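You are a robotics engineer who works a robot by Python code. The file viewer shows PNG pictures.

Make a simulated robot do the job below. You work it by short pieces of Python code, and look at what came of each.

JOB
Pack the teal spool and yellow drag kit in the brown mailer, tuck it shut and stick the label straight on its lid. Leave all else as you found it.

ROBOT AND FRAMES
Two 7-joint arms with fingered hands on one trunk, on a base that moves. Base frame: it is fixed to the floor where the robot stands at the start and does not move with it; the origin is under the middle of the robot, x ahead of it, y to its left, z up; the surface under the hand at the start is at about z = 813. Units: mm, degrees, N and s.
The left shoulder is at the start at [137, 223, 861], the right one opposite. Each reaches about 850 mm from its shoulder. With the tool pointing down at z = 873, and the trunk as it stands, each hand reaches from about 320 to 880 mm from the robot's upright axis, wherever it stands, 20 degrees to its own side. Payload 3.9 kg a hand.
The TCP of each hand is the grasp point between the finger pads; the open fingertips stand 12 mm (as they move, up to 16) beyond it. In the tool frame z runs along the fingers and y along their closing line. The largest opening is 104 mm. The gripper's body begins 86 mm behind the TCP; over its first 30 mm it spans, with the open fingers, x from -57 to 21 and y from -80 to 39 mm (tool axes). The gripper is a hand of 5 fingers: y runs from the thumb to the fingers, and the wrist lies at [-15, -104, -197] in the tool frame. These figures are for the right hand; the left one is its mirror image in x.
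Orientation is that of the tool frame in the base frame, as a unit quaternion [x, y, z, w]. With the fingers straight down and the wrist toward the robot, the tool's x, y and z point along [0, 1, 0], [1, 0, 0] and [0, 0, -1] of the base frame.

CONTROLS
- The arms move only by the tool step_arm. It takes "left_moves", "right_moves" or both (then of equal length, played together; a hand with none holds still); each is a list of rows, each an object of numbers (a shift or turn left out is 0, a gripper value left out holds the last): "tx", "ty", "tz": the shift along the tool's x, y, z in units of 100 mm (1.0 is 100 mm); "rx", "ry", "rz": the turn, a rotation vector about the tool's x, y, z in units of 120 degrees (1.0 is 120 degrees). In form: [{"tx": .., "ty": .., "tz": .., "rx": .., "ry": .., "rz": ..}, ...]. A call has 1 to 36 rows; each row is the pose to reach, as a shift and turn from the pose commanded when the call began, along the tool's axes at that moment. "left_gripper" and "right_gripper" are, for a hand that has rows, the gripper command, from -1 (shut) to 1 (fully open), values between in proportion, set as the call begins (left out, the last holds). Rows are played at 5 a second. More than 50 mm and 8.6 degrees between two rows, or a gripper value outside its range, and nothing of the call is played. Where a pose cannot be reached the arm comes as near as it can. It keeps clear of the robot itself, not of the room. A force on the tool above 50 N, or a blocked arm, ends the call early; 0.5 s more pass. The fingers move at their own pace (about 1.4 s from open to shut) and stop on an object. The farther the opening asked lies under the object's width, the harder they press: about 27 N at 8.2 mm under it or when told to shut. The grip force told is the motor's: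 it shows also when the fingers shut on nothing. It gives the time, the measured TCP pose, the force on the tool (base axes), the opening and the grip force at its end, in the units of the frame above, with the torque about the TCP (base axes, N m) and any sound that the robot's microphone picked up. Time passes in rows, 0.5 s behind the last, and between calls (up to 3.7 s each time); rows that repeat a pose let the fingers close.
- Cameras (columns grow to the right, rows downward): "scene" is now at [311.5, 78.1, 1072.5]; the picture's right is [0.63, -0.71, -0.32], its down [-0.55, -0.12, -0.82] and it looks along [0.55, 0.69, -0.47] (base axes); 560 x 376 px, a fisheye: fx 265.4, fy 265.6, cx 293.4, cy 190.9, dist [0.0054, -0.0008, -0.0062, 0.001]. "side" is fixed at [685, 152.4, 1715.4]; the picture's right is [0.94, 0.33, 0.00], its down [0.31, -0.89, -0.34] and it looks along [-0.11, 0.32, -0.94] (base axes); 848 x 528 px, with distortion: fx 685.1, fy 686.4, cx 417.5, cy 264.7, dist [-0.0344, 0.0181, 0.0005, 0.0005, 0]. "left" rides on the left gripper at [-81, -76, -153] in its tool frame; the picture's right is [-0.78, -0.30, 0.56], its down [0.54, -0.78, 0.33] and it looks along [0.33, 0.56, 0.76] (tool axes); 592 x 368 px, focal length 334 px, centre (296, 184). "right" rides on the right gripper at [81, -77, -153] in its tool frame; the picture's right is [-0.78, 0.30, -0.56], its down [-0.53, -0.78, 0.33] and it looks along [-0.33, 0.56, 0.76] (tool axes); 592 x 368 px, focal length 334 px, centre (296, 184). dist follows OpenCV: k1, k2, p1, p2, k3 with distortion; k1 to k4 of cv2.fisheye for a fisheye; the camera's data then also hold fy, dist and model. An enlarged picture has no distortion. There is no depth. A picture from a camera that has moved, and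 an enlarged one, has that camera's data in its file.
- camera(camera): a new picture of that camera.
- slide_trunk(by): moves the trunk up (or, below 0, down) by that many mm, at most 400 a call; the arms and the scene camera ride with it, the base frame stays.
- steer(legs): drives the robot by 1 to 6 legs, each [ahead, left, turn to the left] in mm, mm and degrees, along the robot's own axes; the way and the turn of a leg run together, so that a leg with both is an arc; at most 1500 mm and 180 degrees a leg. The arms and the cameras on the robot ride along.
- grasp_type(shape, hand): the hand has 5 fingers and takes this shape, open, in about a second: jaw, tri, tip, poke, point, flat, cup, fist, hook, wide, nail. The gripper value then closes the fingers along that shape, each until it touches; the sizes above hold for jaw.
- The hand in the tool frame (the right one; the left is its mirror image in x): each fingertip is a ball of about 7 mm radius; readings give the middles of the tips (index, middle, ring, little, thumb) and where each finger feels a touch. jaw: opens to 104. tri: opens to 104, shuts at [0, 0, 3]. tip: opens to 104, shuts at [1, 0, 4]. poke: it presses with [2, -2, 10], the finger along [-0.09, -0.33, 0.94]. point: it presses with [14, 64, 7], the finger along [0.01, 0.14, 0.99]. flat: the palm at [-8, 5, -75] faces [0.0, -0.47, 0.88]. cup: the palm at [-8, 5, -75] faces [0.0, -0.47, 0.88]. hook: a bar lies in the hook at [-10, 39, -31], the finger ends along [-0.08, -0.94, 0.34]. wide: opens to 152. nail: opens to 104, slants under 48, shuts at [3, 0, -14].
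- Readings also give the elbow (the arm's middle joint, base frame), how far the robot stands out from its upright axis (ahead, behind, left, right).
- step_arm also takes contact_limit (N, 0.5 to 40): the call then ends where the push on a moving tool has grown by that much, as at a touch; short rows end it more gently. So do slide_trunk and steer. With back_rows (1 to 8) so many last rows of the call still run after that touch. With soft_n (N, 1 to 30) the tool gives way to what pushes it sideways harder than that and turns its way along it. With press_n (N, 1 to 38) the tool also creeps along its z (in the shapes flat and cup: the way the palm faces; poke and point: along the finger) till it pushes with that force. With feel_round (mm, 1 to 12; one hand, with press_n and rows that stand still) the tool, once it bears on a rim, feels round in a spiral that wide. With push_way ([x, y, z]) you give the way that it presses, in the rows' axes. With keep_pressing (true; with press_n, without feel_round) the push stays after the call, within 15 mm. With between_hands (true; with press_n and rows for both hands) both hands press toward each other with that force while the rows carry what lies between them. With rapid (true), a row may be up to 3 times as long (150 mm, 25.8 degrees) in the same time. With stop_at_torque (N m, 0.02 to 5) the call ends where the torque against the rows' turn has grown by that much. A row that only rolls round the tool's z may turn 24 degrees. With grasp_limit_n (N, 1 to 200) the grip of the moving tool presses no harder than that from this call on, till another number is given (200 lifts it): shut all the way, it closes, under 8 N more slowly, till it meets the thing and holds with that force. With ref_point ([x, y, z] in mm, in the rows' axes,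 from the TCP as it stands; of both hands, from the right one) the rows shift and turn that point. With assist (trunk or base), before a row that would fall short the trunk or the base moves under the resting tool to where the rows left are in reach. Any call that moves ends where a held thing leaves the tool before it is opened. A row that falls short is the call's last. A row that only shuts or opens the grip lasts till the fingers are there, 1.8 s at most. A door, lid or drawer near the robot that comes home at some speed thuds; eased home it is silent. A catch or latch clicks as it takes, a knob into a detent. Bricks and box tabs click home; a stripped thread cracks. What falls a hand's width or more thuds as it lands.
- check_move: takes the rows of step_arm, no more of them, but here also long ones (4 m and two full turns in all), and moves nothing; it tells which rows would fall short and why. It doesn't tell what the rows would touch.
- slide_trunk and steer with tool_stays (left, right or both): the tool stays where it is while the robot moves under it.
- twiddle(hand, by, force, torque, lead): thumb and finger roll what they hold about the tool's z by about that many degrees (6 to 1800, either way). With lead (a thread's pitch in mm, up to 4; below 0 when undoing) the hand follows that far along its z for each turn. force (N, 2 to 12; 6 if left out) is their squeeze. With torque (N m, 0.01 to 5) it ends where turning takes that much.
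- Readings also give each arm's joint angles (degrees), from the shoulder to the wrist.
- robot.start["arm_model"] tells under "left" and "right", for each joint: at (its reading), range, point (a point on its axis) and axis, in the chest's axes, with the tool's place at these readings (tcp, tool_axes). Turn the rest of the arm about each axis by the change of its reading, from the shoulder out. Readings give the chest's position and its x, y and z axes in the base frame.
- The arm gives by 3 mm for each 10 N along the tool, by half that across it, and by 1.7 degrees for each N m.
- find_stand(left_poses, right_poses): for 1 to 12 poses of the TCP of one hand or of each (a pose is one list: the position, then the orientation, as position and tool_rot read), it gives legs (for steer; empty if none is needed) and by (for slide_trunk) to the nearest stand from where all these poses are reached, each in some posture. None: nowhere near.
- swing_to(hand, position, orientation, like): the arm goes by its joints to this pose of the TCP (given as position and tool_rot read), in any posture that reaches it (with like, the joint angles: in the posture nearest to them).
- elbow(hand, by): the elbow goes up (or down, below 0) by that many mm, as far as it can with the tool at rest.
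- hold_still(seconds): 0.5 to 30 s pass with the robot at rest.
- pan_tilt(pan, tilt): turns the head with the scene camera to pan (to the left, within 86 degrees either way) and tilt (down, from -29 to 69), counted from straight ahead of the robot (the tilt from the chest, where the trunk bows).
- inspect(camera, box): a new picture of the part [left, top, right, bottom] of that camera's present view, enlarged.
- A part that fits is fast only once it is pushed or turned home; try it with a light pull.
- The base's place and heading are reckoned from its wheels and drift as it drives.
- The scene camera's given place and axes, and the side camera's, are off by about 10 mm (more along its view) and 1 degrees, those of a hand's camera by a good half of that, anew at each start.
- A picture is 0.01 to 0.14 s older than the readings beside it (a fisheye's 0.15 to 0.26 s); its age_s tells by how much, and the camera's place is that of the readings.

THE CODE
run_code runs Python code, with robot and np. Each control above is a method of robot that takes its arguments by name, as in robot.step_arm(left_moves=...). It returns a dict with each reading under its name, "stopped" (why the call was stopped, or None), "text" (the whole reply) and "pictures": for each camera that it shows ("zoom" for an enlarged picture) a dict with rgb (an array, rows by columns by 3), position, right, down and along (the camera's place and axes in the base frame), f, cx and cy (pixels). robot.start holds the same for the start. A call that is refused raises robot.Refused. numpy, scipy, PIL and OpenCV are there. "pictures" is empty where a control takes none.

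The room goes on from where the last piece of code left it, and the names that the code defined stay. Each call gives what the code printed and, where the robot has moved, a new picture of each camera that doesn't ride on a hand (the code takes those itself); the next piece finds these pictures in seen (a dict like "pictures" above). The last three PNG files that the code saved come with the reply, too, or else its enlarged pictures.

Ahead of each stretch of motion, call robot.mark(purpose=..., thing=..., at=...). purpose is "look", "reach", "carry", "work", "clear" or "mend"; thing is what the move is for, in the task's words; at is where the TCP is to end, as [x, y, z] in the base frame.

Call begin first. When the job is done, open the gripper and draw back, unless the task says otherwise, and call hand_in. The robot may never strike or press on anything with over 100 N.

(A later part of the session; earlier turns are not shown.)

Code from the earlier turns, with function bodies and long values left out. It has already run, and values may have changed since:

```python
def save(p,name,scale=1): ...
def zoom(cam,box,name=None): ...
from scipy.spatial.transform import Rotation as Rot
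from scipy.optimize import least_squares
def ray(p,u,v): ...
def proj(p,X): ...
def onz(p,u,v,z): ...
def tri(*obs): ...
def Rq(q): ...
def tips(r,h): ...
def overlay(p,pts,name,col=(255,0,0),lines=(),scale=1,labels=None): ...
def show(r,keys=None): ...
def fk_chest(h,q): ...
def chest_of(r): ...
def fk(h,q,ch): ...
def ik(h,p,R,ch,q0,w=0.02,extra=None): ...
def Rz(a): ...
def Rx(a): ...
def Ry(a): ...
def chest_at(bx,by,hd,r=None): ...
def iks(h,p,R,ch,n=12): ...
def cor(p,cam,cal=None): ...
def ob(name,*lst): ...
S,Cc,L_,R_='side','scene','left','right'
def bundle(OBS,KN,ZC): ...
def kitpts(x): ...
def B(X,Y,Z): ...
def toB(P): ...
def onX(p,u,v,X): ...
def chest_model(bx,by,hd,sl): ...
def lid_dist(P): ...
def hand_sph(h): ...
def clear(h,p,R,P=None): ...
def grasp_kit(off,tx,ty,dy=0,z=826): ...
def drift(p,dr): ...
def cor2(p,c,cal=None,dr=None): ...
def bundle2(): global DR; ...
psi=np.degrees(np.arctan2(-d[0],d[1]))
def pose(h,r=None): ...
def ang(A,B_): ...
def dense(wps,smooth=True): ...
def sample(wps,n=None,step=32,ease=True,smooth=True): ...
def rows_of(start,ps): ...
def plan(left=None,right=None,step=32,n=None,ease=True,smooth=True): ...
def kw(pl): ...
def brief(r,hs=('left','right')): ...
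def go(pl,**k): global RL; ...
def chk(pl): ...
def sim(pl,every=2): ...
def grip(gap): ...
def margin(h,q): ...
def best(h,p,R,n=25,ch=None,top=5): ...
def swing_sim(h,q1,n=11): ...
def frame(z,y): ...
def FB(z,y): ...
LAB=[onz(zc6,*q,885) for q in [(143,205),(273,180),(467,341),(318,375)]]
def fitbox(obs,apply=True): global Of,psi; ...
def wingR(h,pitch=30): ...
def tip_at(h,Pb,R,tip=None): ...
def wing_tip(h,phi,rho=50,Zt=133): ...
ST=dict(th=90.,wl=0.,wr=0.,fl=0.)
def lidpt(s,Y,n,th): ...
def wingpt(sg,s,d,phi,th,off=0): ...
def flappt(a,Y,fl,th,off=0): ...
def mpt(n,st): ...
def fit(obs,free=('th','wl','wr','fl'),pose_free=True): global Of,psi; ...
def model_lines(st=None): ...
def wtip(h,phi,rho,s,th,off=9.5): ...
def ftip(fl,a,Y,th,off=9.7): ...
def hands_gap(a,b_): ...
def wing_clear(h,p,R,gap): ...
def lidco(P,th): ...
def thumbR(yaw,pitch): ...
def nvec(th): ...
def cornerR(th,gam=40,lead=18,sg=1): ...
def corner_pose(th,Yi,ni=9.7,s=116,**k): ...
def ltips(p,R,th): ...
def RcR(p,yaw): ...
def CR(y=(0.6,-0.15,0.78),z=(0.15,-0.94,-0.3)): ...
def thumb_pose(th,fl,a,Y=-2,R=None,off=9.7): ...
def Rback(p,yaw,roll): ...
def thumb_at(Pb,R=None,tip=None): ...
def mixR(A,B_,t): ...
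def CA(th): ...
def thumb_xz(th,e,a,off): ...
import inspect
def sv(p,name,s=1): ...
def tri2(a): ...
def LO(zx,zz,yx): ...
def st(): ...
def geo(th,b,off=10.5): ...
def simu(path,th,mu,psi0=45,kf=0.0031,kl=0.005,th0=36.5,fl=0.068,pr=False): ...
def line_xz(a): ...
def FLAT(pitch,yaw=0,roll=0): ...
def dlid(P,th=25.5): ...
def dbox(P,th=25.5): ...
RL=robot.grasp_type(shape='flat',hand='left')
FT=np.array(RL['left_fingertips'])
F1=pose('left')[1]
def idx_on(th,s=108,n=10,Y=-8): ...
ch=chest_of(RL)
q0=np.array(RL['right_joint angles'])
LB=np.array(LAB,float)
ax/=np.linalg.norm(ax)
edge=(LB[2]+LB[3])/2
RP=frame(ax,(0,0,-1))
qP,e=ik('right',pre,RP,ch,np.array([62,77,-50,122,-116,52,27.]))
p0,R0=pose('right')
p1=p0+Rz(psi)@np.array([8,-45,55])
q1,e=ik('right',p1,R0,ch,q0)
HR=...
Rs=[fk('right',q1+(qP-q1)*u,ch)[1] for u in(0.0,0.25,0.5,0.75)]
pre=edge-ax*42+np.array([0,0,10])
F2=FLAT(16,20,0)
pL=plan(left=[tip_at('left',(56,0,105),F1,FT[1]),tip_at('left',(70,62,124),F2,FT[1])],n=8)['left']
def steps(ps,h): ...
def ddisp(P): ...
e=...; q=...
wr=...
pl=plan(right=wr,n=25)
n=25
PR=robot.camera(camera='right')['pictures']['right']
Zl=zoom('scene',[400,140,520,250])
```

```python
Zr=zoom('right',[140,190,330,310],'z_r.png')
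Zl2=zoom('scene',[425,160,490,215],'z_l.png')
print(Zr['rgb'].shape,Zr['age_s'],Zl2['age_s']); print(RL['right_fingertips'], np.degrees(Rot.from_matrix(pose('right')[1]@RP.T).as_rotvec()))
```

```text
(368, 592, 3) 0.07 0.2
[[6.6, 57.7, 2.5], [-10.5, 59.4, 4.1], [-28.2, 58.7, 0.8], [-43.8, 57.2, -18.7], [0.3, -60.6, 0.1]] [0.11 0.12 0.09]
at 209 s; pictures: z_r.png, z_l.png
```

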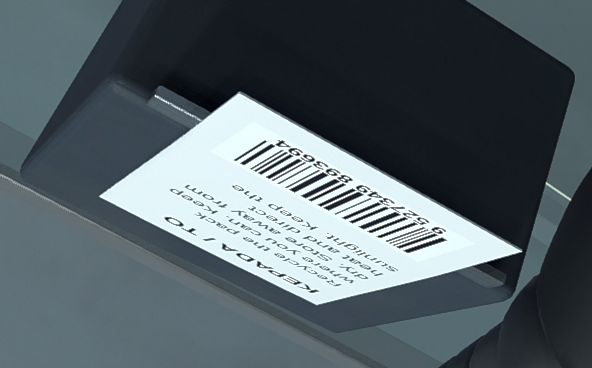

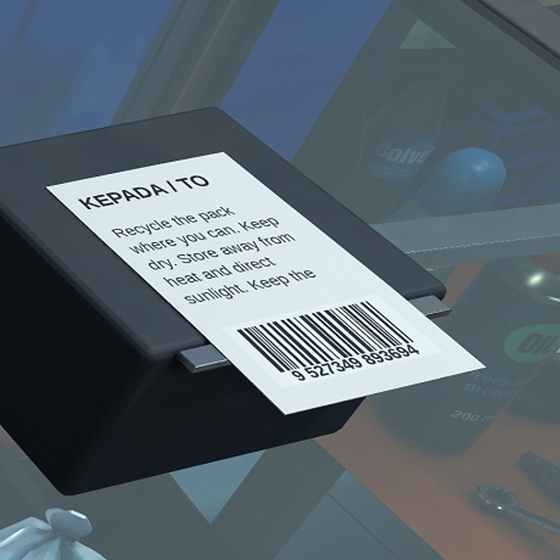

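```python
cs=[(47,187),(224,153),(486,368),(285,415)]; rs=[(319,305),(99,197),(239,93),(523,251)]
L2=[]
for c,r_ in zip(cs,rs):
    X,res=tri((cor(Zl2,Cc),*c),(cor(Zr,R_),*r_)); L2.append(X); print(X,res)
L2=np.array(L2); print([np.linalg.norm(L2[i]-L2[(i+1)%4]).round(1) for i in range(4)])
print('bar',tri((cor(Zl2,Cc),452,311),(cor(Zr,R_),152,95)))
# right camera alone, with a flat rectangle
def f(x):
    R=Rz(x[3]); P=[x[:3]+R@np.array([a*x[4],b*38,0]) for a,b in((1,1),(1,-1),(-1,-1),(-1,1))]
    return np.concatenate([proj(cor(Zr,R_),p)-np.array(r_) for p,r_ in zip(P,rs)])
s=least_squares(f,[551,-73,886,1,58]); print(s.x,s.fun)
```

```text
[605.62 -28.96 890.36] [1.45 1.45]
[ 608.09 -104.94  890.17] [1.61 1.61]
[ 494.94 -109.29  888.7 ] [1.46 1.46]
[492.74 -33.27 888.59] [1.59 1.59]
[np.float64(76.0), np.float64(113.2), np.float64(76.1), np.float64(113.0)]
bar (array([ 519.49, -120.47,  888.63]), array([1.71, 1.71]))
[553.32 -69.19 889.99   2.68  58.93] [-1.25 -2.16  1.23  0.16 -1.59  1.17  1.72  0.13]
at 209 s; pictures: none, as the robot has not moved
```

```python
a_=np.radians(2.0); ax=np.array([np.cos(a_),np.sin(a_),0]); edge=np.array([493.8,-71.0,888.4]); RP=frame(ax,(0,0,-1))
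pg=edge+ax*7.5
p0,R0=pose('right')
pl={'right':[(p0+(pg-p0)*u,mixR(R0,RP,min(1,2*u))) for u in(0.06,0.18,0.38,0.62,0.83,0.95,1)]}
robot.mark(purpose='reach',thing='label',at=[float(v) for v in pg])
r=go(pl,right_gripper=grip(22))
print(tips(RL,'right').round(1))
Zr=zoom('right',[200,130,440,330],'z_r.png')
Zl2=zoom('scene',[430,160,520,235],'z_l.png')
```

```text
t 211.1 stopped: None
right pos [502.1, -68.2, 888.0] B [  62.04 -483.04   75.  ] F [-0.3, 0.1, -0.5] gap 24.3 gf 7.5 q [54.5, 80.2, -45.6, 124.0, -119.6, 42.4, 28.2] elb [14.5, -150.9, 980.7]
  | right joints allow a turn about the tool's z of: [280.0, -40.0]
[[505.8 -74.5 872.4]
 [504.9 -57.7 869.8]
 [501.2 -40.7 868.5]
 [489.2 -26.2 866.3]
 [504.5 -67.9 904.5]]
at 211 s; pictures: scene, side, z_r.png, z_l.png
```

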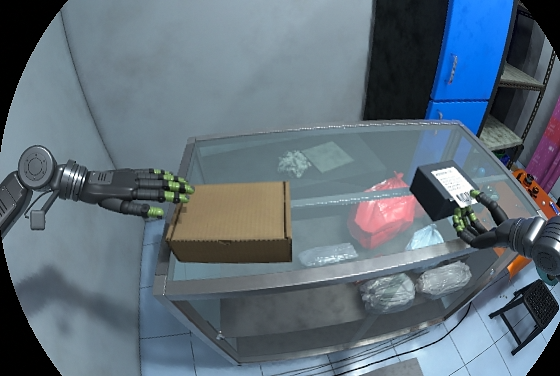

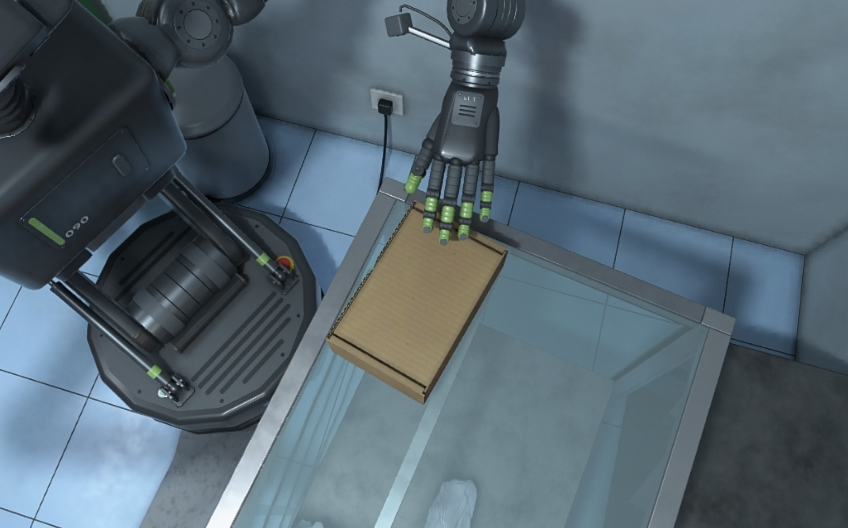

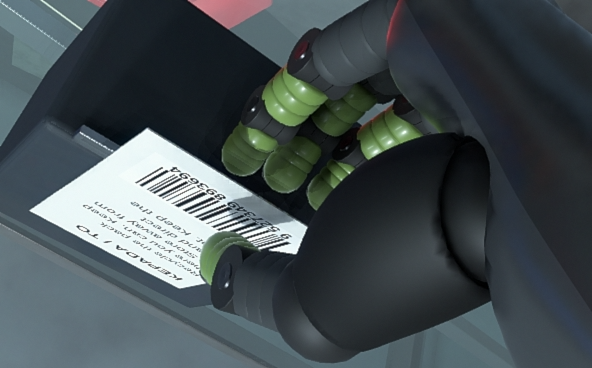

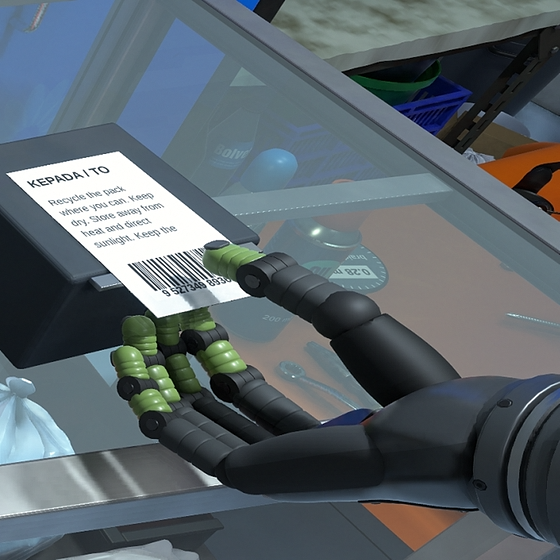

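```python
robot.mark(purpose='reach',thing='label',at=[float(v) for v in RL['right_position']])
RL=robot.step_arm(right_moves=[{'tx':0}],right_gripper=-1,grasp_limit_n=10); brief(RL,['right']); print(RL['right_fingertips'],tips(RL,'right').round(1))
Zr=zoom('right',[200,130,440,330],'z_r.png')
Zl2=zoom('scene',[430,160,520,235],'z_l.png')
```

```text
t 212.5 stopped: None
right pos [502.1, -68.3, 887.8] B [  62.06 -483.14   74.8 ] F [1.6, -0.2, 0.8] gap 0.1 gf 10.0 q [54.5, 80.2, -45.6, 124.0, -119.6, 42.4, 28.2] elb [12.4, -149.6, 983.0]
  | left_mean force: [0.07, -0.18, -0.22]
  | right_mean force: [-0.16, 0.05, -0.05]
  | right_touch: [[6.0, -1.2, 3.5], [-10.1, -1.6, 2.6], -, -, [-0.1, -1.2, 2.7]]
  | right joints allow a turn about the tool's z of: [280.0, -40.0]
[[5.6, 3.3, 3.7], [-10.7, 5.0, 2.9], [-28.9, 0.9, 1.1], [-43.2, 3.6, -12.0], [0.3, -6.8, 3.3]] [[506.  -73.8 884.5]
 [504.6 -57.5 882.8]
 [502.2 -39.4 886.9]
 [488.6 -25.6 884.1]
 [505.4 -68.5 894.6]]
at 212 s; pictures: scene, side, z_r.png, z_l.png
```

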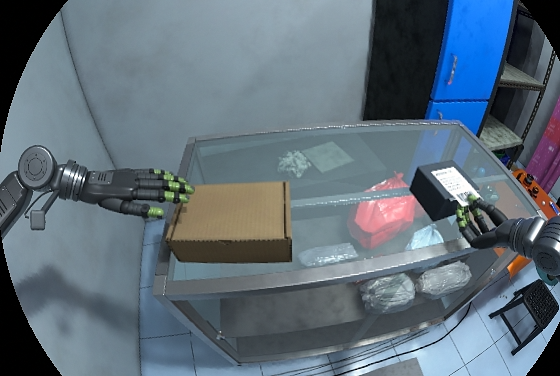

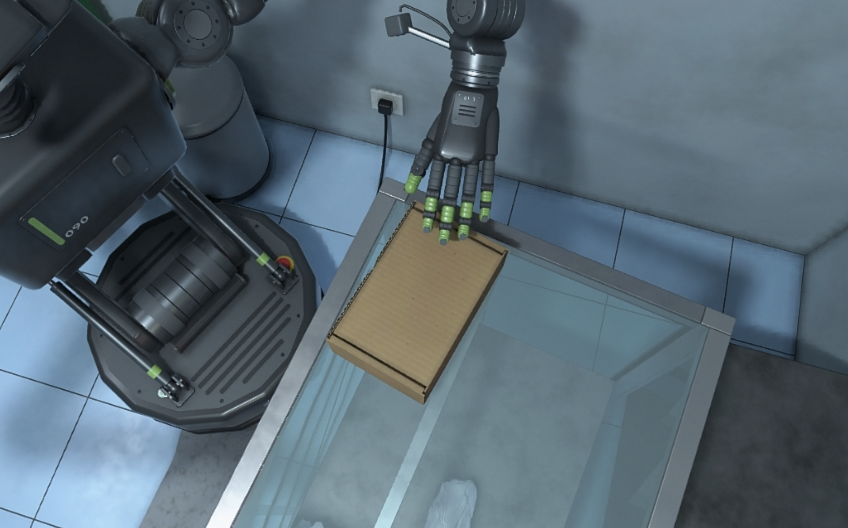

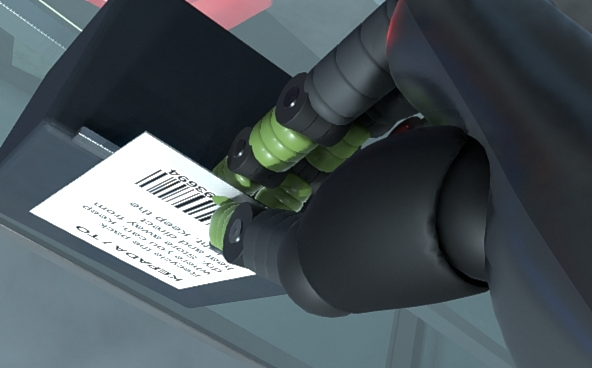

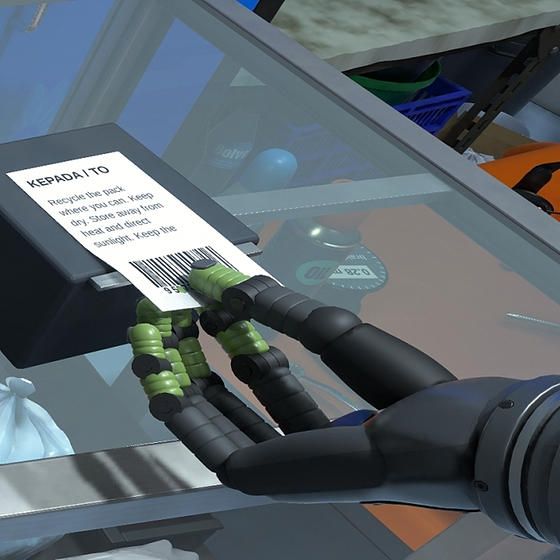

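```python
p0,R0=pose('right')
pl={'right':[(p0+np.array(d),R0) for d in[(-0.5,0,4),(-1.5,0,11),(-3,0,19),(-5,0,27),(-7,0,35)]]}
robot.mark(purpose='carry',thing='label',at=[float(v) for v in pl['right'][-1][0]])
r=go(pl,contact_limit=7)
Zr=zoom('right',[160,90,440,330],'z_r.png')
Zl2=zoom('scene',[420,145,520,235],'z_l.png')
```

```text
t 214.3 stopped: None
right pos [494.7, -69.0, 922.2] B [  54.91 -485.19  109.2 ] F [0.1, 0.9, 0.2] gap 0.1 gf 9.5 q [57.8, 82.2, -42.7, 125.5, -113.3, 46.3, 26.3] elb [6.2, -150.6, 995.7]
  | right_touch: [[6.1, -0.8, 4.6], [-10.3, 0.3, 2.5], -, -, [0.7, -1.2, 3.3]]
  | right joints allow a turn about the tool's z of: [270.0, -40.0]
at 214 s; pictures: scene, side, z_r.png, z_l.png
```

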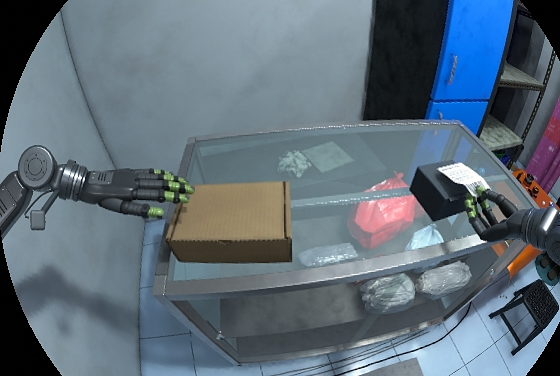

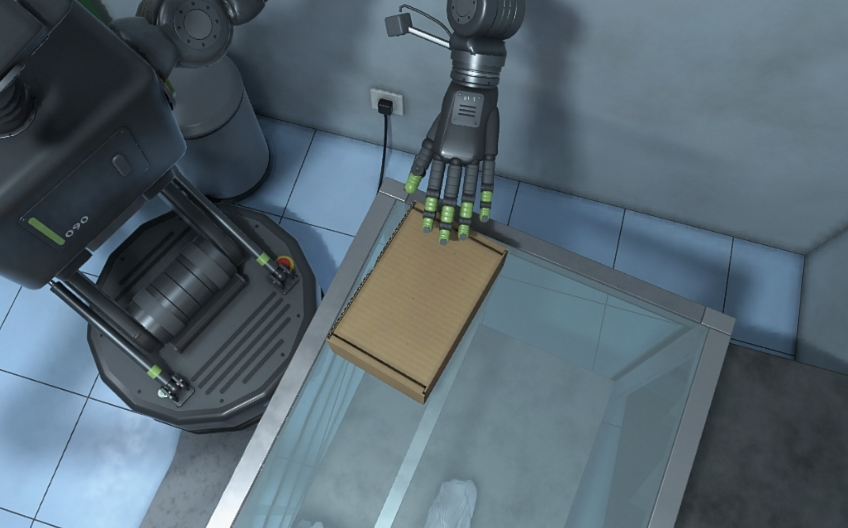

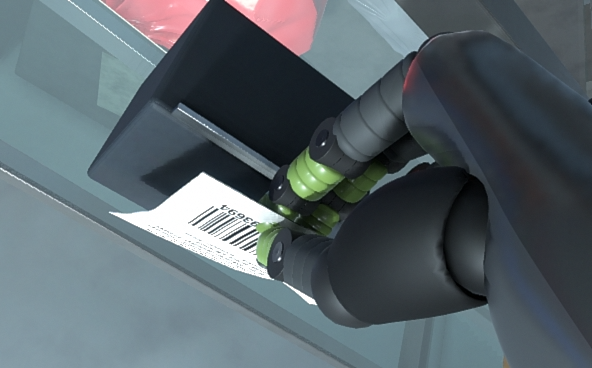

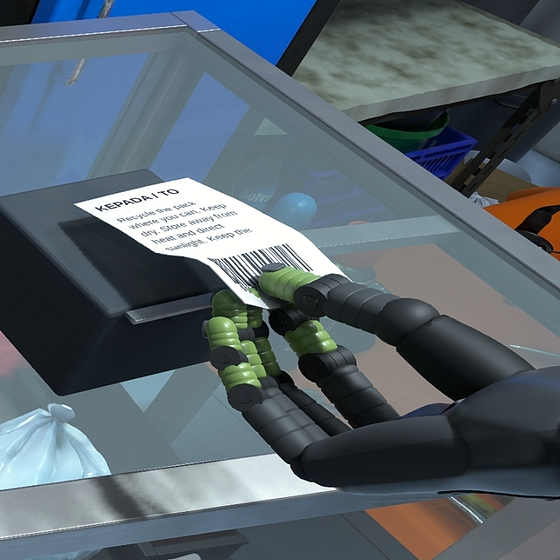

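```python
Zr=zoom('right',[190,190,350,320],'z_r.png')
Zl2=zoom('scene',[430,152,495,205],'z_l.png')
```

```text
at 214 s; pictures: z_r.png, z_l.png
```

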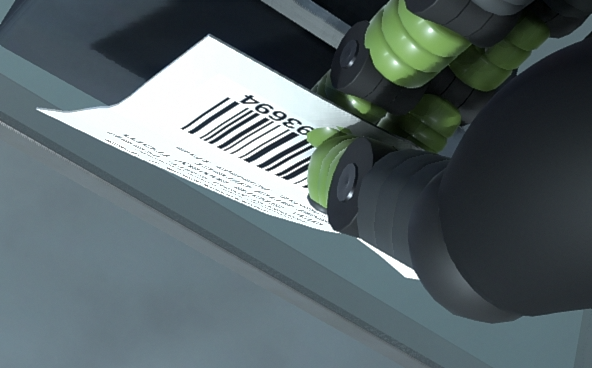

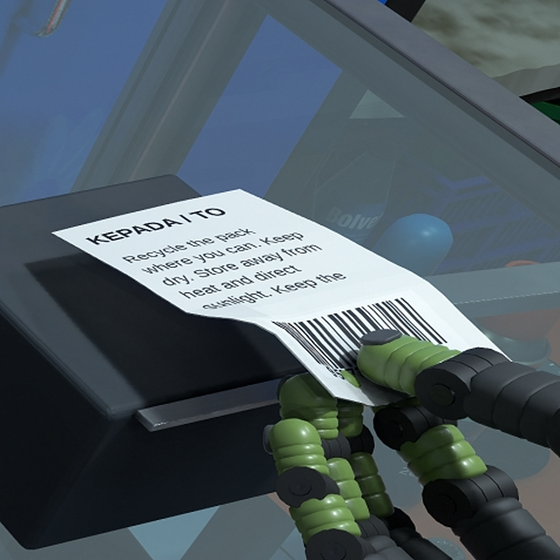

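```python
p,R=pose('right')
def T2(c,r_):
    X,res=tri((cor(Zl2,Cc),*c),(cor(Zr,R_),*r_)); return X.round(1),'tool',(R.T@(X-p)).round(1),res.round(1)
print('far right',T2((242,190),(37,109)))
print('kink right',T2((424,280),(119,103)))
print('near right',T2((514,361),(210,35)))
print('near left',T2((334,402),(418,279)))
for c,nm in(((52,232),'far left'),((186,312),'k1 left'),((250,323),'k2 left'),((334,402),'near left')):
    o,d=ray(cor(Zl2,Cc),*c); 
    t=((p-o)@R[:,0]-35)/(d@R[:,0]); X=o+t*d; print(nm,X.round(1),(R.T@(X-p)).round(1))
for c,nm in(((242,190),'far right'),((300,222),'r1'),((360,253),'r2'),((424,280),'k right'),((514,361),'near right')):
    o,d=ray(cor(Zl2,Cc),*c); 
    t=((p-o)@R[:,0]+41)/(d@R[:,0]); X=o+t*d; print(nm,X.round(1),(R.T@(X-p)).round(1))
```

```text
far right (array([ 596.1, -109.2,  912.5]), 'tool', array([43.6, 10.3, 99.9]), array([2., 2.]))
kink right (array([ 524.8, -107.8,  927.8]), 'tool', array([39.8, -5.4, 28.8]), array([1.5, 1.5]))
near right (array([ 488.8, -108. ,  923.4]), 'tool', array([38.8, -1.2, -7.2]), array([0.5, 0.5]))
near left (array([490.8, -42. , 932.9]), 'tool', array([-27.1, -10.7,  -2.9]), array([10.7, 10.7]))
far left [594.5 -30.6 906.5] [-35.   16.3 100.9]
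k1 left [536.1 -32.6 917.8] [-35.    4.6  42.6]
k2 left [516.7 -33.2 929.9] [-35.   -7.6  23.2]
near left [482.9 -34.4 927.8] [-35.   -5.6 -10.6]
far right [ 594.1 -106.6  912.1] [41.  10.7 98. ]
r1 [ 569.7 -107.5  915.7] [41.   7.  73.6]
r2 [ 546.7 -108.3  919.7] [41.   2.8 50.7]
k right [ 525.2 -109.   925.4] [41.  -3.  29.1]
near right [ 489.7 -110.2  921.4] [41.   0.7 -6.4]
at 214 s; pictures: none, as the robot has not moved
```

```python
Zs=zoom('side',[300,190,530,415],'z_s.png'); Zc=zoom('scene',[150,165,310,272],'z_c.png')
def LR(tilt,yaw=0,roll=0):
    t=np.radians(tilt); return Rz(psi)@Rz(yaw)@Ry(roll)@frame((0,np.cos(t),-np.sin(t)),(0,-np.sin(t),-np.cos(t)))
RH=LR(20,2); far=np.array([4,12,100.])
ph=B(71,52,93)-RH@far; print(ph,toB(ph))
p0,R0=pose('right')
wr=[(np.array([492,-35,944.]),mixR(R0,RH,0.08)),(np.array([512,95,962.]),mixR(R0,RH,0.42)),(np.array([560,260,962.]),mixR(R0,RH,0.85)),(ph,RH)]
pl=plan(right=wr,step=36); print(len(pl['right']),steps(pl['right'],'right'))
HC=np.array([(0,45,-40),(-45,42,-55),(-57,41,-90),(21,41,-90),(-28,8,2),(81,-77,-153)])
q=np.array(RL['right_joint angles']); ch=chest_of(RL)
for i,(p,R) in enumerate(pl['right']):
    q,e=ik('right',p,R,ch,q); Q=p+HC@R.T; Lq=p+np.array([(42,14,100),(-35,18,100)])@R.T
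    if i<4 or i%2==0: print(i,p.round(),q.round(),round(e,1),'box',int(min(dbox(toB(x),0) for x in Q)),'disp',int(min(ddisp(x+[-25,0,0]) for x in Q)),'far',toB(Lq[0]).round(),toB(Lq[1]).round())
chk(pl)
```

```text
[591.81 367.83 951.48] [ 70.14 -37.95 138.48]
16 (np.float64(33.03635304674206), np.float64(6.5858746126537495))
0 [493. -58. 931.] [  59.   81.  -42.  126. -111.   49.   24.] 0.0 box 336 disp 41 far [ 159. -490.  104.] [ 140. -416.   99.]
1 [492. -36. 944.] [  62.   80.  -41.  127. -107.   53.   20.] 0.0 box 330 disp 54 far [ 154. -461.  116.] [ 129. -388.  110.]
2 [494.  -6. 951.] [  65.   76.  -41.  127. -102.   57.   15.] 0.0 box 303 disp 65 far [ 150. -420.  121.] [ 118. -351.  114.]
3 [498.  25. 956.] [ 68.  72. -41. 127. -99.  62.  10.] 0.0 box 275 disp 64 far [ 148. -378.  124.] [ 107. -312.  117.]
4 [504.  56. 960.] [ 72.  67. -42. 126. -96.  66.   6.] 0.0 box 247 disp 72 far [ 145. -334.  125.] [  98. -274.  117.]
6 [517. 118. 962.] [ 78.  56. -46. 122. -92.  74.  -1.] 0.0 box 190 disp 89 far [ 138. -250.  122.] [  78. -202.  113.]
8 [535. 180. 962.] [ 83.  44. -50. 115. -89.  80.  -8.] 0.0 box 136 disp 114 far [ 130. -168.  115.] [  61. -135.  107.]
10 [555. 242. 962.] [ 88.  32. -54. 104. -86.  85. -17.] 0.0 box 88 disp 164 far [121. -89. 109.] [ 46. -72. 102.]
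12 [573. 305. 960.] [ 91.  20. -58.  94. -86.  87. -23.] 0.0 box 58 disp 221 far [114. -17. 102.] [ 37. -12.  97.]
14 [589. 357. 953.] [ 93.  11. -60.  85. -86.  88. -28.] 0.0 box 32 disp 270 far [110.  41.  93.] [33. 39. 89.]
every row is in reach
right fingertips at the last pose, as now bent (base frame): [[598.0, 370.0, 948.0], [580.0, 371.0, 945.0], [564.0, 373.0, 951.0], [546.0, 363.0, 954.0], [591.0, 372.0, 957.0]]
at 214 s; pictures: scene, side, z_s.png, z_c.png
```

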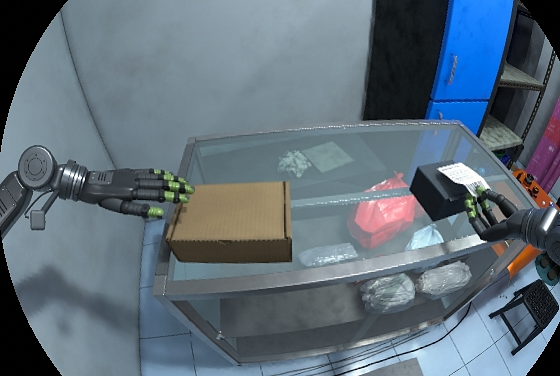

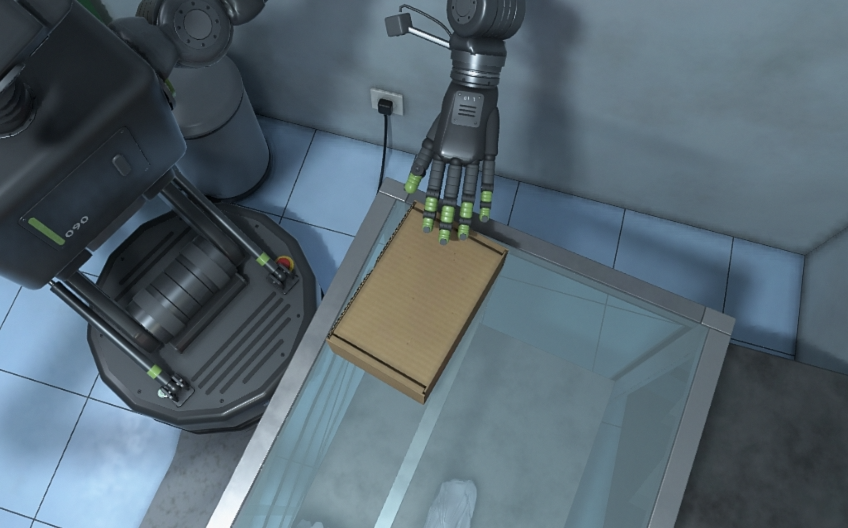

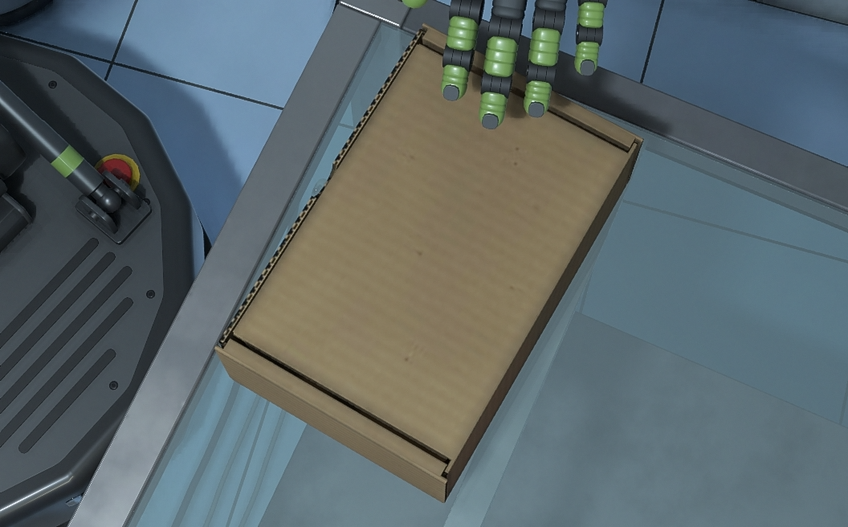

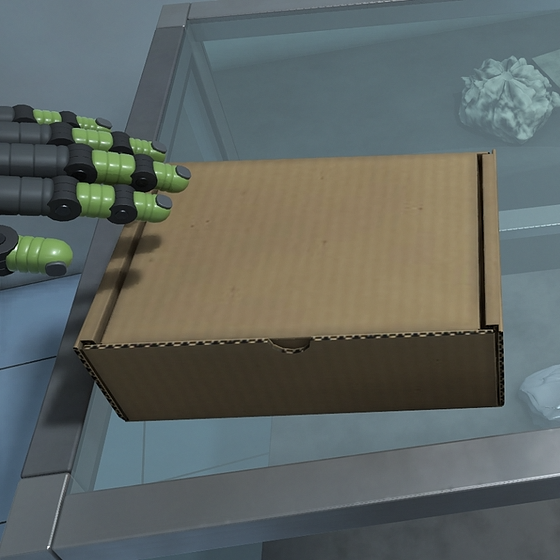

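```python
ST['th']=0;ST['fl']=90
obs=[('FRT',Cc,Zc,503,331),('FRB',Cc,Zc,503,405),('FLB',Cc,Zc,125,420),('FLT',Cc,Zc,74,348),('BRT',Cc,Zc,496,151),('NL',Cc,Zc,270,339),('NR',Cc,Zc,311,337),
('BLT',S,Zs,643,141),('FRT',S,Zs,214,349),('FLT',S,Zs,424,24),('BRT',S,Zs,445,478),('BRB',S,Zs,445,501)]
fit(obs,free=())
lidc=np.array([toB(onz(cor(Zs,S),u,v,813+76.5)) for u,v in[(421,44),(629,152),(450,462),(234,335)]]); print(lidc)
RH=LR(20,2); ph=B(71,52,98)-RH@far
wr=[(np.array([492,-35,945.]),mixR(R0,RH,0.08)),(np.array([512,95,964.]),mixR(R0,RH,0.42)),(np.array([560,260,966.]),mixR(R0,RH,0.85)),(ph,RH)]
pl=plan(right=wr,n=17)
robot.mark(purpose='carry',thing='label',at=[float(v) for v in ph])
r=go(pl,grasp_limit_n=5); print(RL['right_fingertips'])
Zs=zoom('side',[310,200,520,400],'z_s.png'); Zc=zoom('scene',[170,150,310,262],'z_c.png')
Zr=zoom('right',[120,130,420,368],'z_r.png')
```

```text
box [529.23 418.32 -10.78] moved [-0.61  0.3  -0.2 ] {'th': 0, 'wl': 87.6, 'wr': 88.1, 'fl': 90} res [0.4  1.48 0.81 0.7  0.43 0.82 1.04 0.66 2.38 0.73 2.12 0.79]
[[  5.39  96.13  76.5 ]
 [137.34  97.83  76.5 ]
 [137.67 -99.71  76.5 ]
 [  5.46 -99.34  76.5 ]]
t 218.8 stopped: None
right pos [590.7, 368.2, 954.9] B [ 69.77 -37.74 141.9 ] F [-0.6, 0.2, -0.4] gap 0.1 gf 4.8 q [94.4, 9.9, -61.2, 84.2, -84.4, 87.4, -28.0] elb [360.9, 22.6, 990.9]
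  | right_touch: [[6.6, -1.3, 4.4], [-9.3, 0.1, 2.6], -, -, [2.1, -1.1, 2.8]]
  | right joints allow a turn about the tool's z of: [300.0, -260.0]
[[5.6, 4.0, 4.1], [-11.0, 5.7, 3.6], [-26.9, 0.0, 1.9], [-43.3, 2.0, -12.1], [0.3, -7.0, 1.6]]
at 219 s; pictures: scene, side, z_s.png, z_c.png, z_r.png
```

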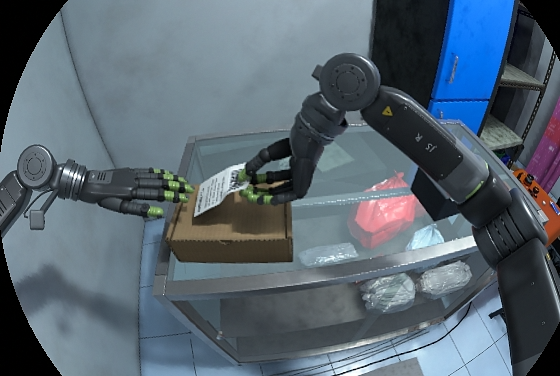

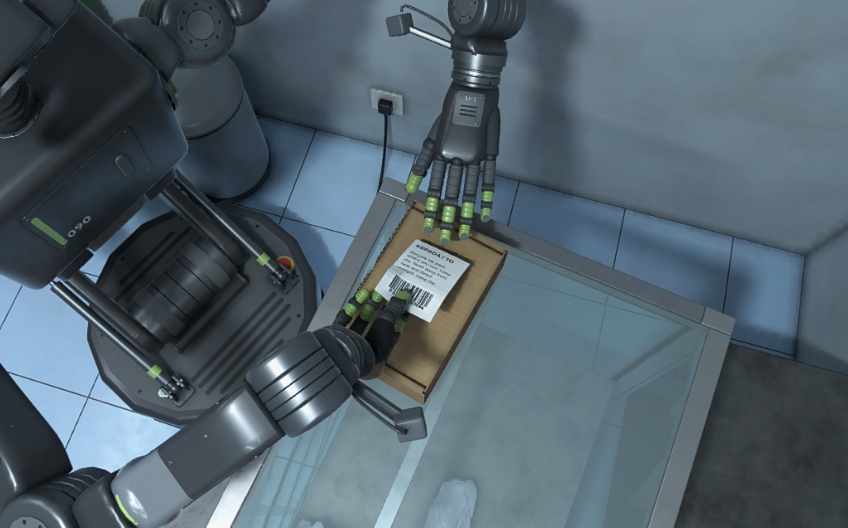

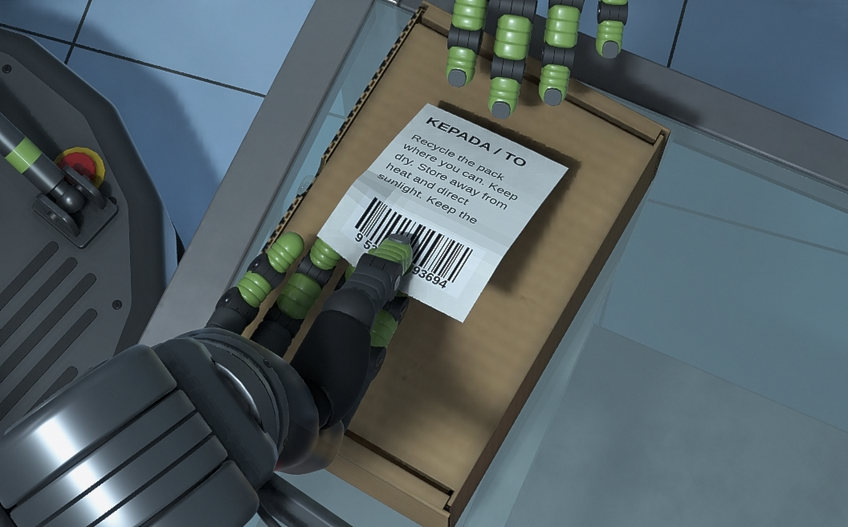

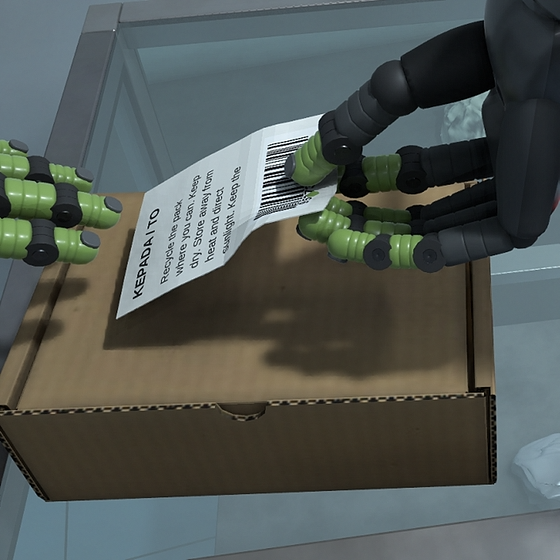

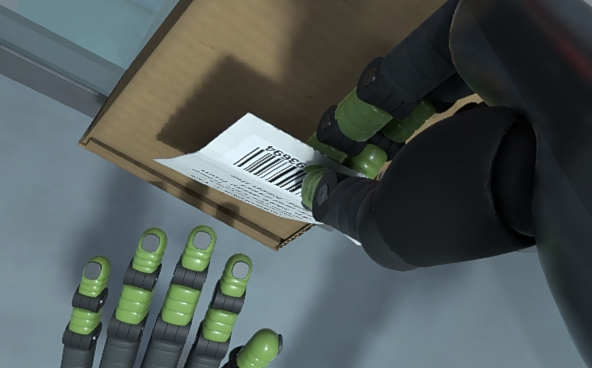

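```python
RL=robot.hold_still(seconds=0.5); brief(RL)
Zs=zoom('side',[365,225,490,335],'z_s.png'); Zc=zoom('scene',[180,150,270,230],'z_c.png')
Zl=robot.camera(camera='left')['pictures']['left']; sv(Zl,'a_left.png',1.5)
```

```text
t 219.3 stopped: None
left pos [584.4, 562.3, 897.1] B [ 27.27 151.76  84.1 ] F [0.0, -0.1, 0.6] gap 0.1 gf 0.0 q [52.7, 93.4, -33.8, 115.2, 127.6, -57.8, -45.3] elb [340.2, 896.2, 1037.7]
right pos [590.7, 368.2, 954.9] B [ 69.77 -37.74 141.9 ] F [-0.3, 0.3, 0.1] gap 0.1 gf 4.8 q [94.4, 9.9, -61.2, 84.2, -84.4, 87.4, -28.0] elb [360.9, 22.6, 990.9]
  | left_mean force: [-0.36, -0.53, 0.3]
  | right_mean force: [0.0, 0.04, -0.32]
  | right_touch: [[5.8, -0.9, 4.8], [-10.2, -0.2, 4.0], -, -, [0.6, -1.1, 3.1]]
at 219 s; pictures: scene, side, z_s.png, z_c.png, a_left.png
```

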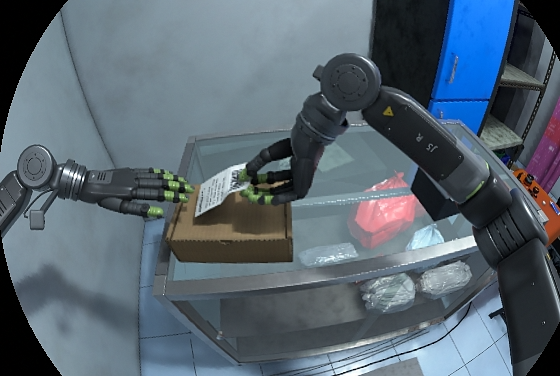

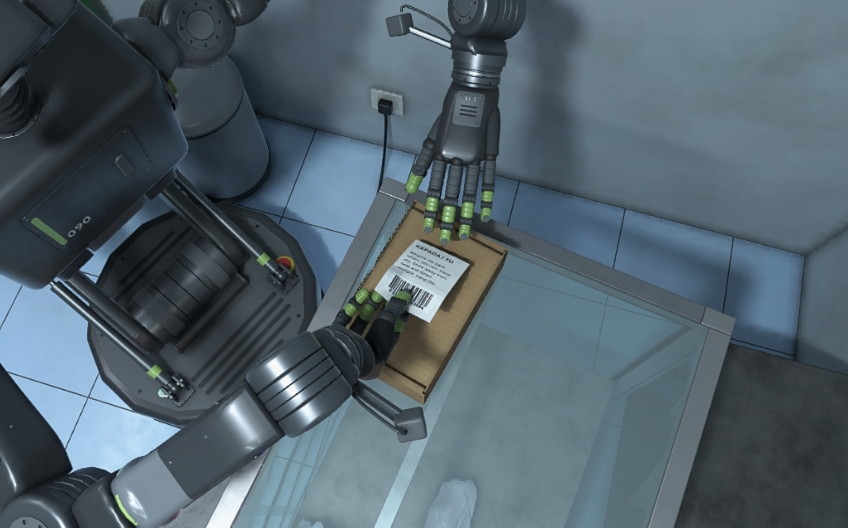

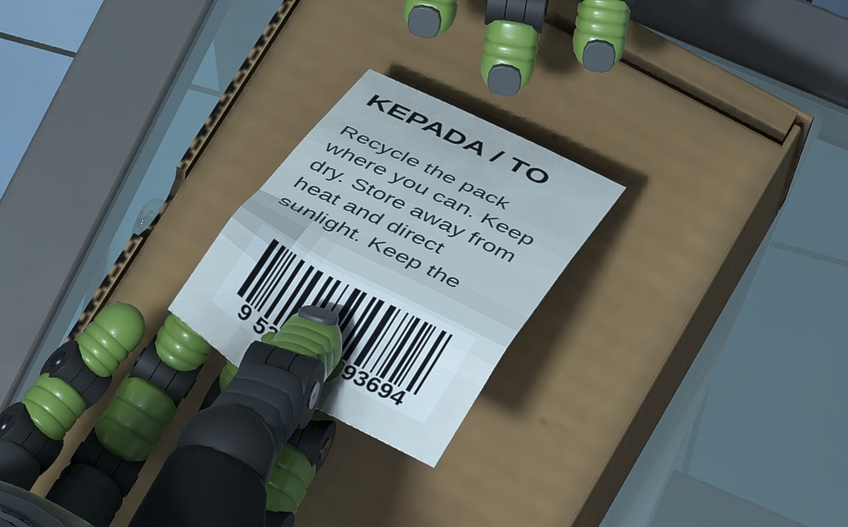

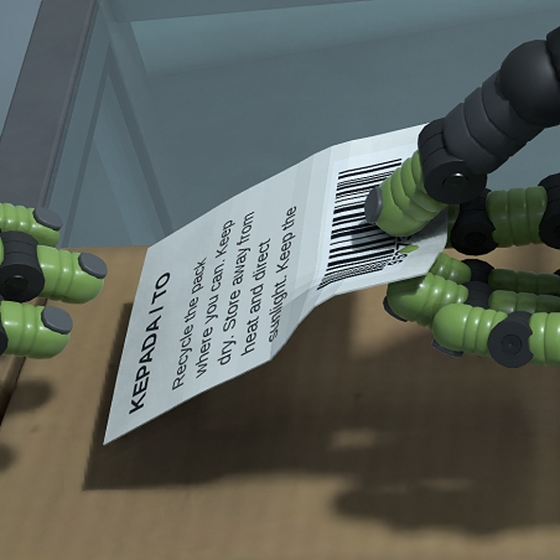

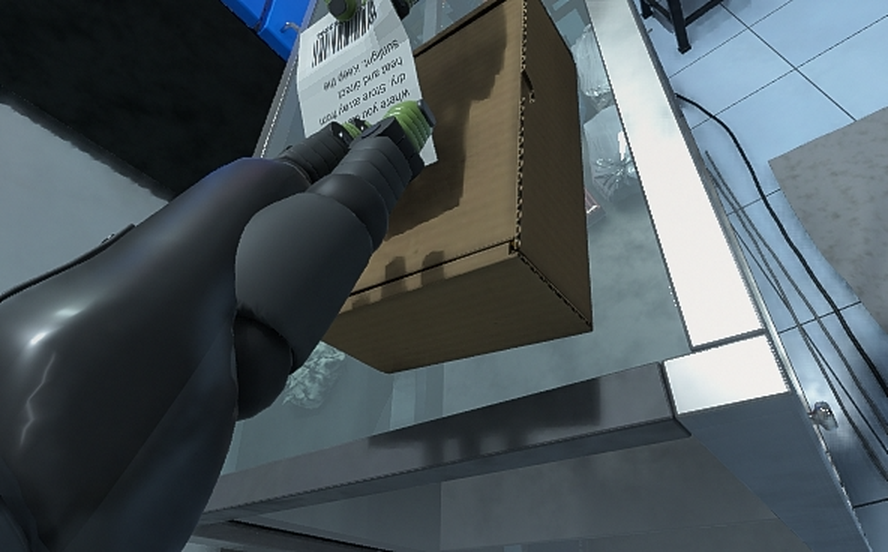

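```python
pts={'farF':((369,69),(104,444)),'farR':((627,188),(148,248)),'nearF':((168,310),(444,254)),'k1F':((262,187),(272,361)),'k2F':((232,215),(326,299)),'kR':((499,361),(331,146))}
Lp={}
for k,(s_,c_) in pts.items():
    Lp[k],res=tri2([(S,Zs,*s_),(Cc,Zc,*c_)]); print(k,Lp[k],res)
d=Lp['farR']-Lp['farF']; print('far edge yaw',np.degrees(np.arctan2(d[1],d[0])),np.linalg.norm(d))
for a,b in(('k1F','farF'),('nearF','farF'),('kR','farR')):
    d=Lp[b]-Lp[a]; print(a,b,'yaw',np.degrees(np.arctan2(-d[0],d[1])),np.linalg.norm(d))
print('nearR',toB(onz(cor(Zs,S),435,467,813+143)),toB(onz(cor(Zs,S),435,467,813+146)))
print('lid edge left',toB(onz(cor(Zs,S),623,62,889.5)),toB(onz(cor(Zs,S),781,142,889.5)),'rear',toB(onz(cor(Zs,S),797,135,889.5)),toB(onz(cor(Zs,S),574,520,889.5)))
print([toB(t).round(1) for t in tips(RL,'left')],[toB(t).round(1) for t in tips(RL,'right')])
```

```text
farF [33.9 54.  95.4] [0.5, 0.5]
farR [109.6  57.3 100.7] [0.5, 0.5]
nearF [ 37.3 -47.7 160.9] [1.1, 1.1]
k1F [ 33.5   1.  127.5] [0.1, 0.1]
k2F [ 35.4 -15.9 148.2] [1.0, 1.0]
kR [108.5  -9.2 139.6] [2.6, 2.6]
far edge yaw 2.4961220322103475 75.95702732466562
k1F farF yaw -0.43241276753768493 61.96426389460299
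nearF farF yaw 1.9147799650153159 121.01528829036437
kR farR yaw -0.9476633105466176 77.04978909769967
nearR [108.97 -43.56 143.  ] [109.32 -44.29 146.  ]
lid edge left [88.52 96.69 76.5 ] [136.39  97.84  76.5 ] rear [139.17 101.8   76.5 ] [139.14 -21.46  76.5 ]
[array([ 47.3,  64.2, 127.1]), array([ 71. ,  61.5, 124.2]), array([ 90.1,  77.9, 127. ]), array([101.8, 107.9, 134.7]), array([  5.2,  95. , 141.1])] [array([ 75.3, -35. , 136.7]), array([ 58.7, -36.7, 135.3]), array([ 42.8, -37. , 141.3]), array([ 27. , -51.4, 144.3]), array([ 69.9, -33.8, 147.9])]
at 219 s; pictures: none, as the robot has not moved
```

```python
p0,R0=pose('right'); c0=B(*((Lp['farF']+Lp['farR'])/2)); farT=R0.T@(c0-p0); print(farT)
u=np.array([0,0.855,-0.518]); dRb=Rz(0.5)@Rot.from_rotvec(np.radians(4.4)*u).as_matrix(); dR=Rz(psi)@dRb@Rz(-psi)
print('far edge after',dRb@(Lp['farR']-Lp['farF']),'long',dRb@(Lp['farF']-Lp['k1F']),dRb@(Lp['farR']-Lp['kR']))
R1=dR@R0
c1=B(71.5,56,76); p1=c1-R1@farT; print(toB(p1))
p2=p1+Rz(psi)@np.array([0,-1.8,-6.5]); print(toB(p2))
ps=[(B(71.6,55.8,94)-mixR(R0,R1,0.5)@farT,mixR(R0,R1,0.5)),(B(71.5,56,87)-R1@farT,R1),(B(71.5,56,81)-R1@farT,R1),(B(71.5,56,78)-R1@farT,R1),(p1,R1),((p1+p2)/2,R1),(p2,R1)]
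print('lowest',[toB(p2+R1@x).round() for x in HC[:4]])
FT=np.array(RL['left_fingertips']); RLn=pose('left')[1]; F3=FLAT(9,8,0)
m0=toB(tips(RL,'left')[1]); m1=np.array([71.5,43,101])
pl={'right':ps,'left':[tip_at('left',m0+(m1-m0)*u_,mixR(RLn,F3,min(1,u_*1.2+0.1)),FT[1]) for u_ in(0.02,0.1,0.25,0.45,0.68,0.88,1)]}
p,R=pl['left'][-1]; print([toB(p+R@t).round(1) for t in FT],'Lcam',toB(p+R@np.array([-81,-76,-153])))
sim(pl,3); print(steps(pl['left'],'left'))
robot.mark(purpose='carry',thing='label',at=[float(v) for v in p2])
r=go(pl)
Zs=zoom('side',[365,225,490,335],'z_s.png'); Zc=zoom('scene',[180,160,290,245],'z_c.png')
```

```text
[  5.66   9.27 102.61]
far edge after [75.95  0.94  0.32] long [ -0.06  52.99 -32.13] [  0.61  66.46 -38.98]
[ 69.5  -37.31 120.01]
[ 69.5  -39.11 113.51]
lowest [array([ 68., -92.,  85.]), array([  24., -105.,   96.]), array([  13., -138.,  110.]), array([  91., -138.,  104.])]
[array([ 48.9,  50.9, 102.5]), array([ 71.5,  43. , 101. ]), array([ 93.6,  55.2, 102.5]), array([111.3,  82.8, 106.9]), array([ 14.2,  91.5, 110.8])] Lcam [-48.51 243.8  167.84]
right 0 [590.58 368.41 950.93] q [ 94.   9. -62.  83. -84.  88. -27.] e 0.0 elb [362.  28. 990.] (41, 10, 87)
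right 3 [590.52 368.67 935.01] q [ 92.   9. -62.  83. -84.  87. -26.] e 0.0 elb [361.  28. 980.] (40, 10, 80)
right 6 [590.18 366.9  926.51] q [ 92.  10. -63.  83. -85.  86. -27.] e 0.0 elb [359.  26. 975.] (40, 10, 80)
left 0 [586.93 561.92 895.04] q [ 53.  92. -34. 113. 128. -59. -48.] e 0.0 elb [ 346.  895. 1034.] (48, 8, 164)
left 3 [596.4  552.98 878.44] q [ 51.  86. -35. 108. 132. -62. -58.] e 0.0 elb [ 364.  887. 1010.] (40, 8, 144)
left 6 [602.17 541.21 861.14] q [ 51.  82. -36. 104. 133. -64. -63.] e 0.0 elb [378. 878. 988.] (34, 8, 127)
(np.float64(11.510910193667362), np.float64(3.9776488523764977))
t 221.8 stopped: None
right pos [589.1, 367.3, 928.5] B [ 68.36 -38.92 115.5 ] F [0.2, -0.1, -0.5] gap 0.1 gf 5.1 q [91.0, 10.3, -62.7, 84.1, -84.5, 86.1, -26.4] elb [354.4, 23.1, 978.4]
left pos [599.9, 540.6, 862.2] B [ 46.55 133.34  49.2 ] F [0.2, 0.0, -0.9] gap 0.1 gf 0.0 q [52.0, 82.3, -37.8, 104.8, 133.3, -63.3, -63.8] elb [374.6, 877.3, 995.2]
  | right_touch: [[4.7, -1.4, 4.0], [-10.7, 0.2, 3.7], -, -, [0.9, -1.0, 2.8]]
  | left joints allow a turn about the tool's z of: [140.0, -200.0]
  | right joints allow a turn about the tool's z of: [300.0, -260.0]
at 222 s; pictures: scene, side, z_s.png, z_c.png
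```

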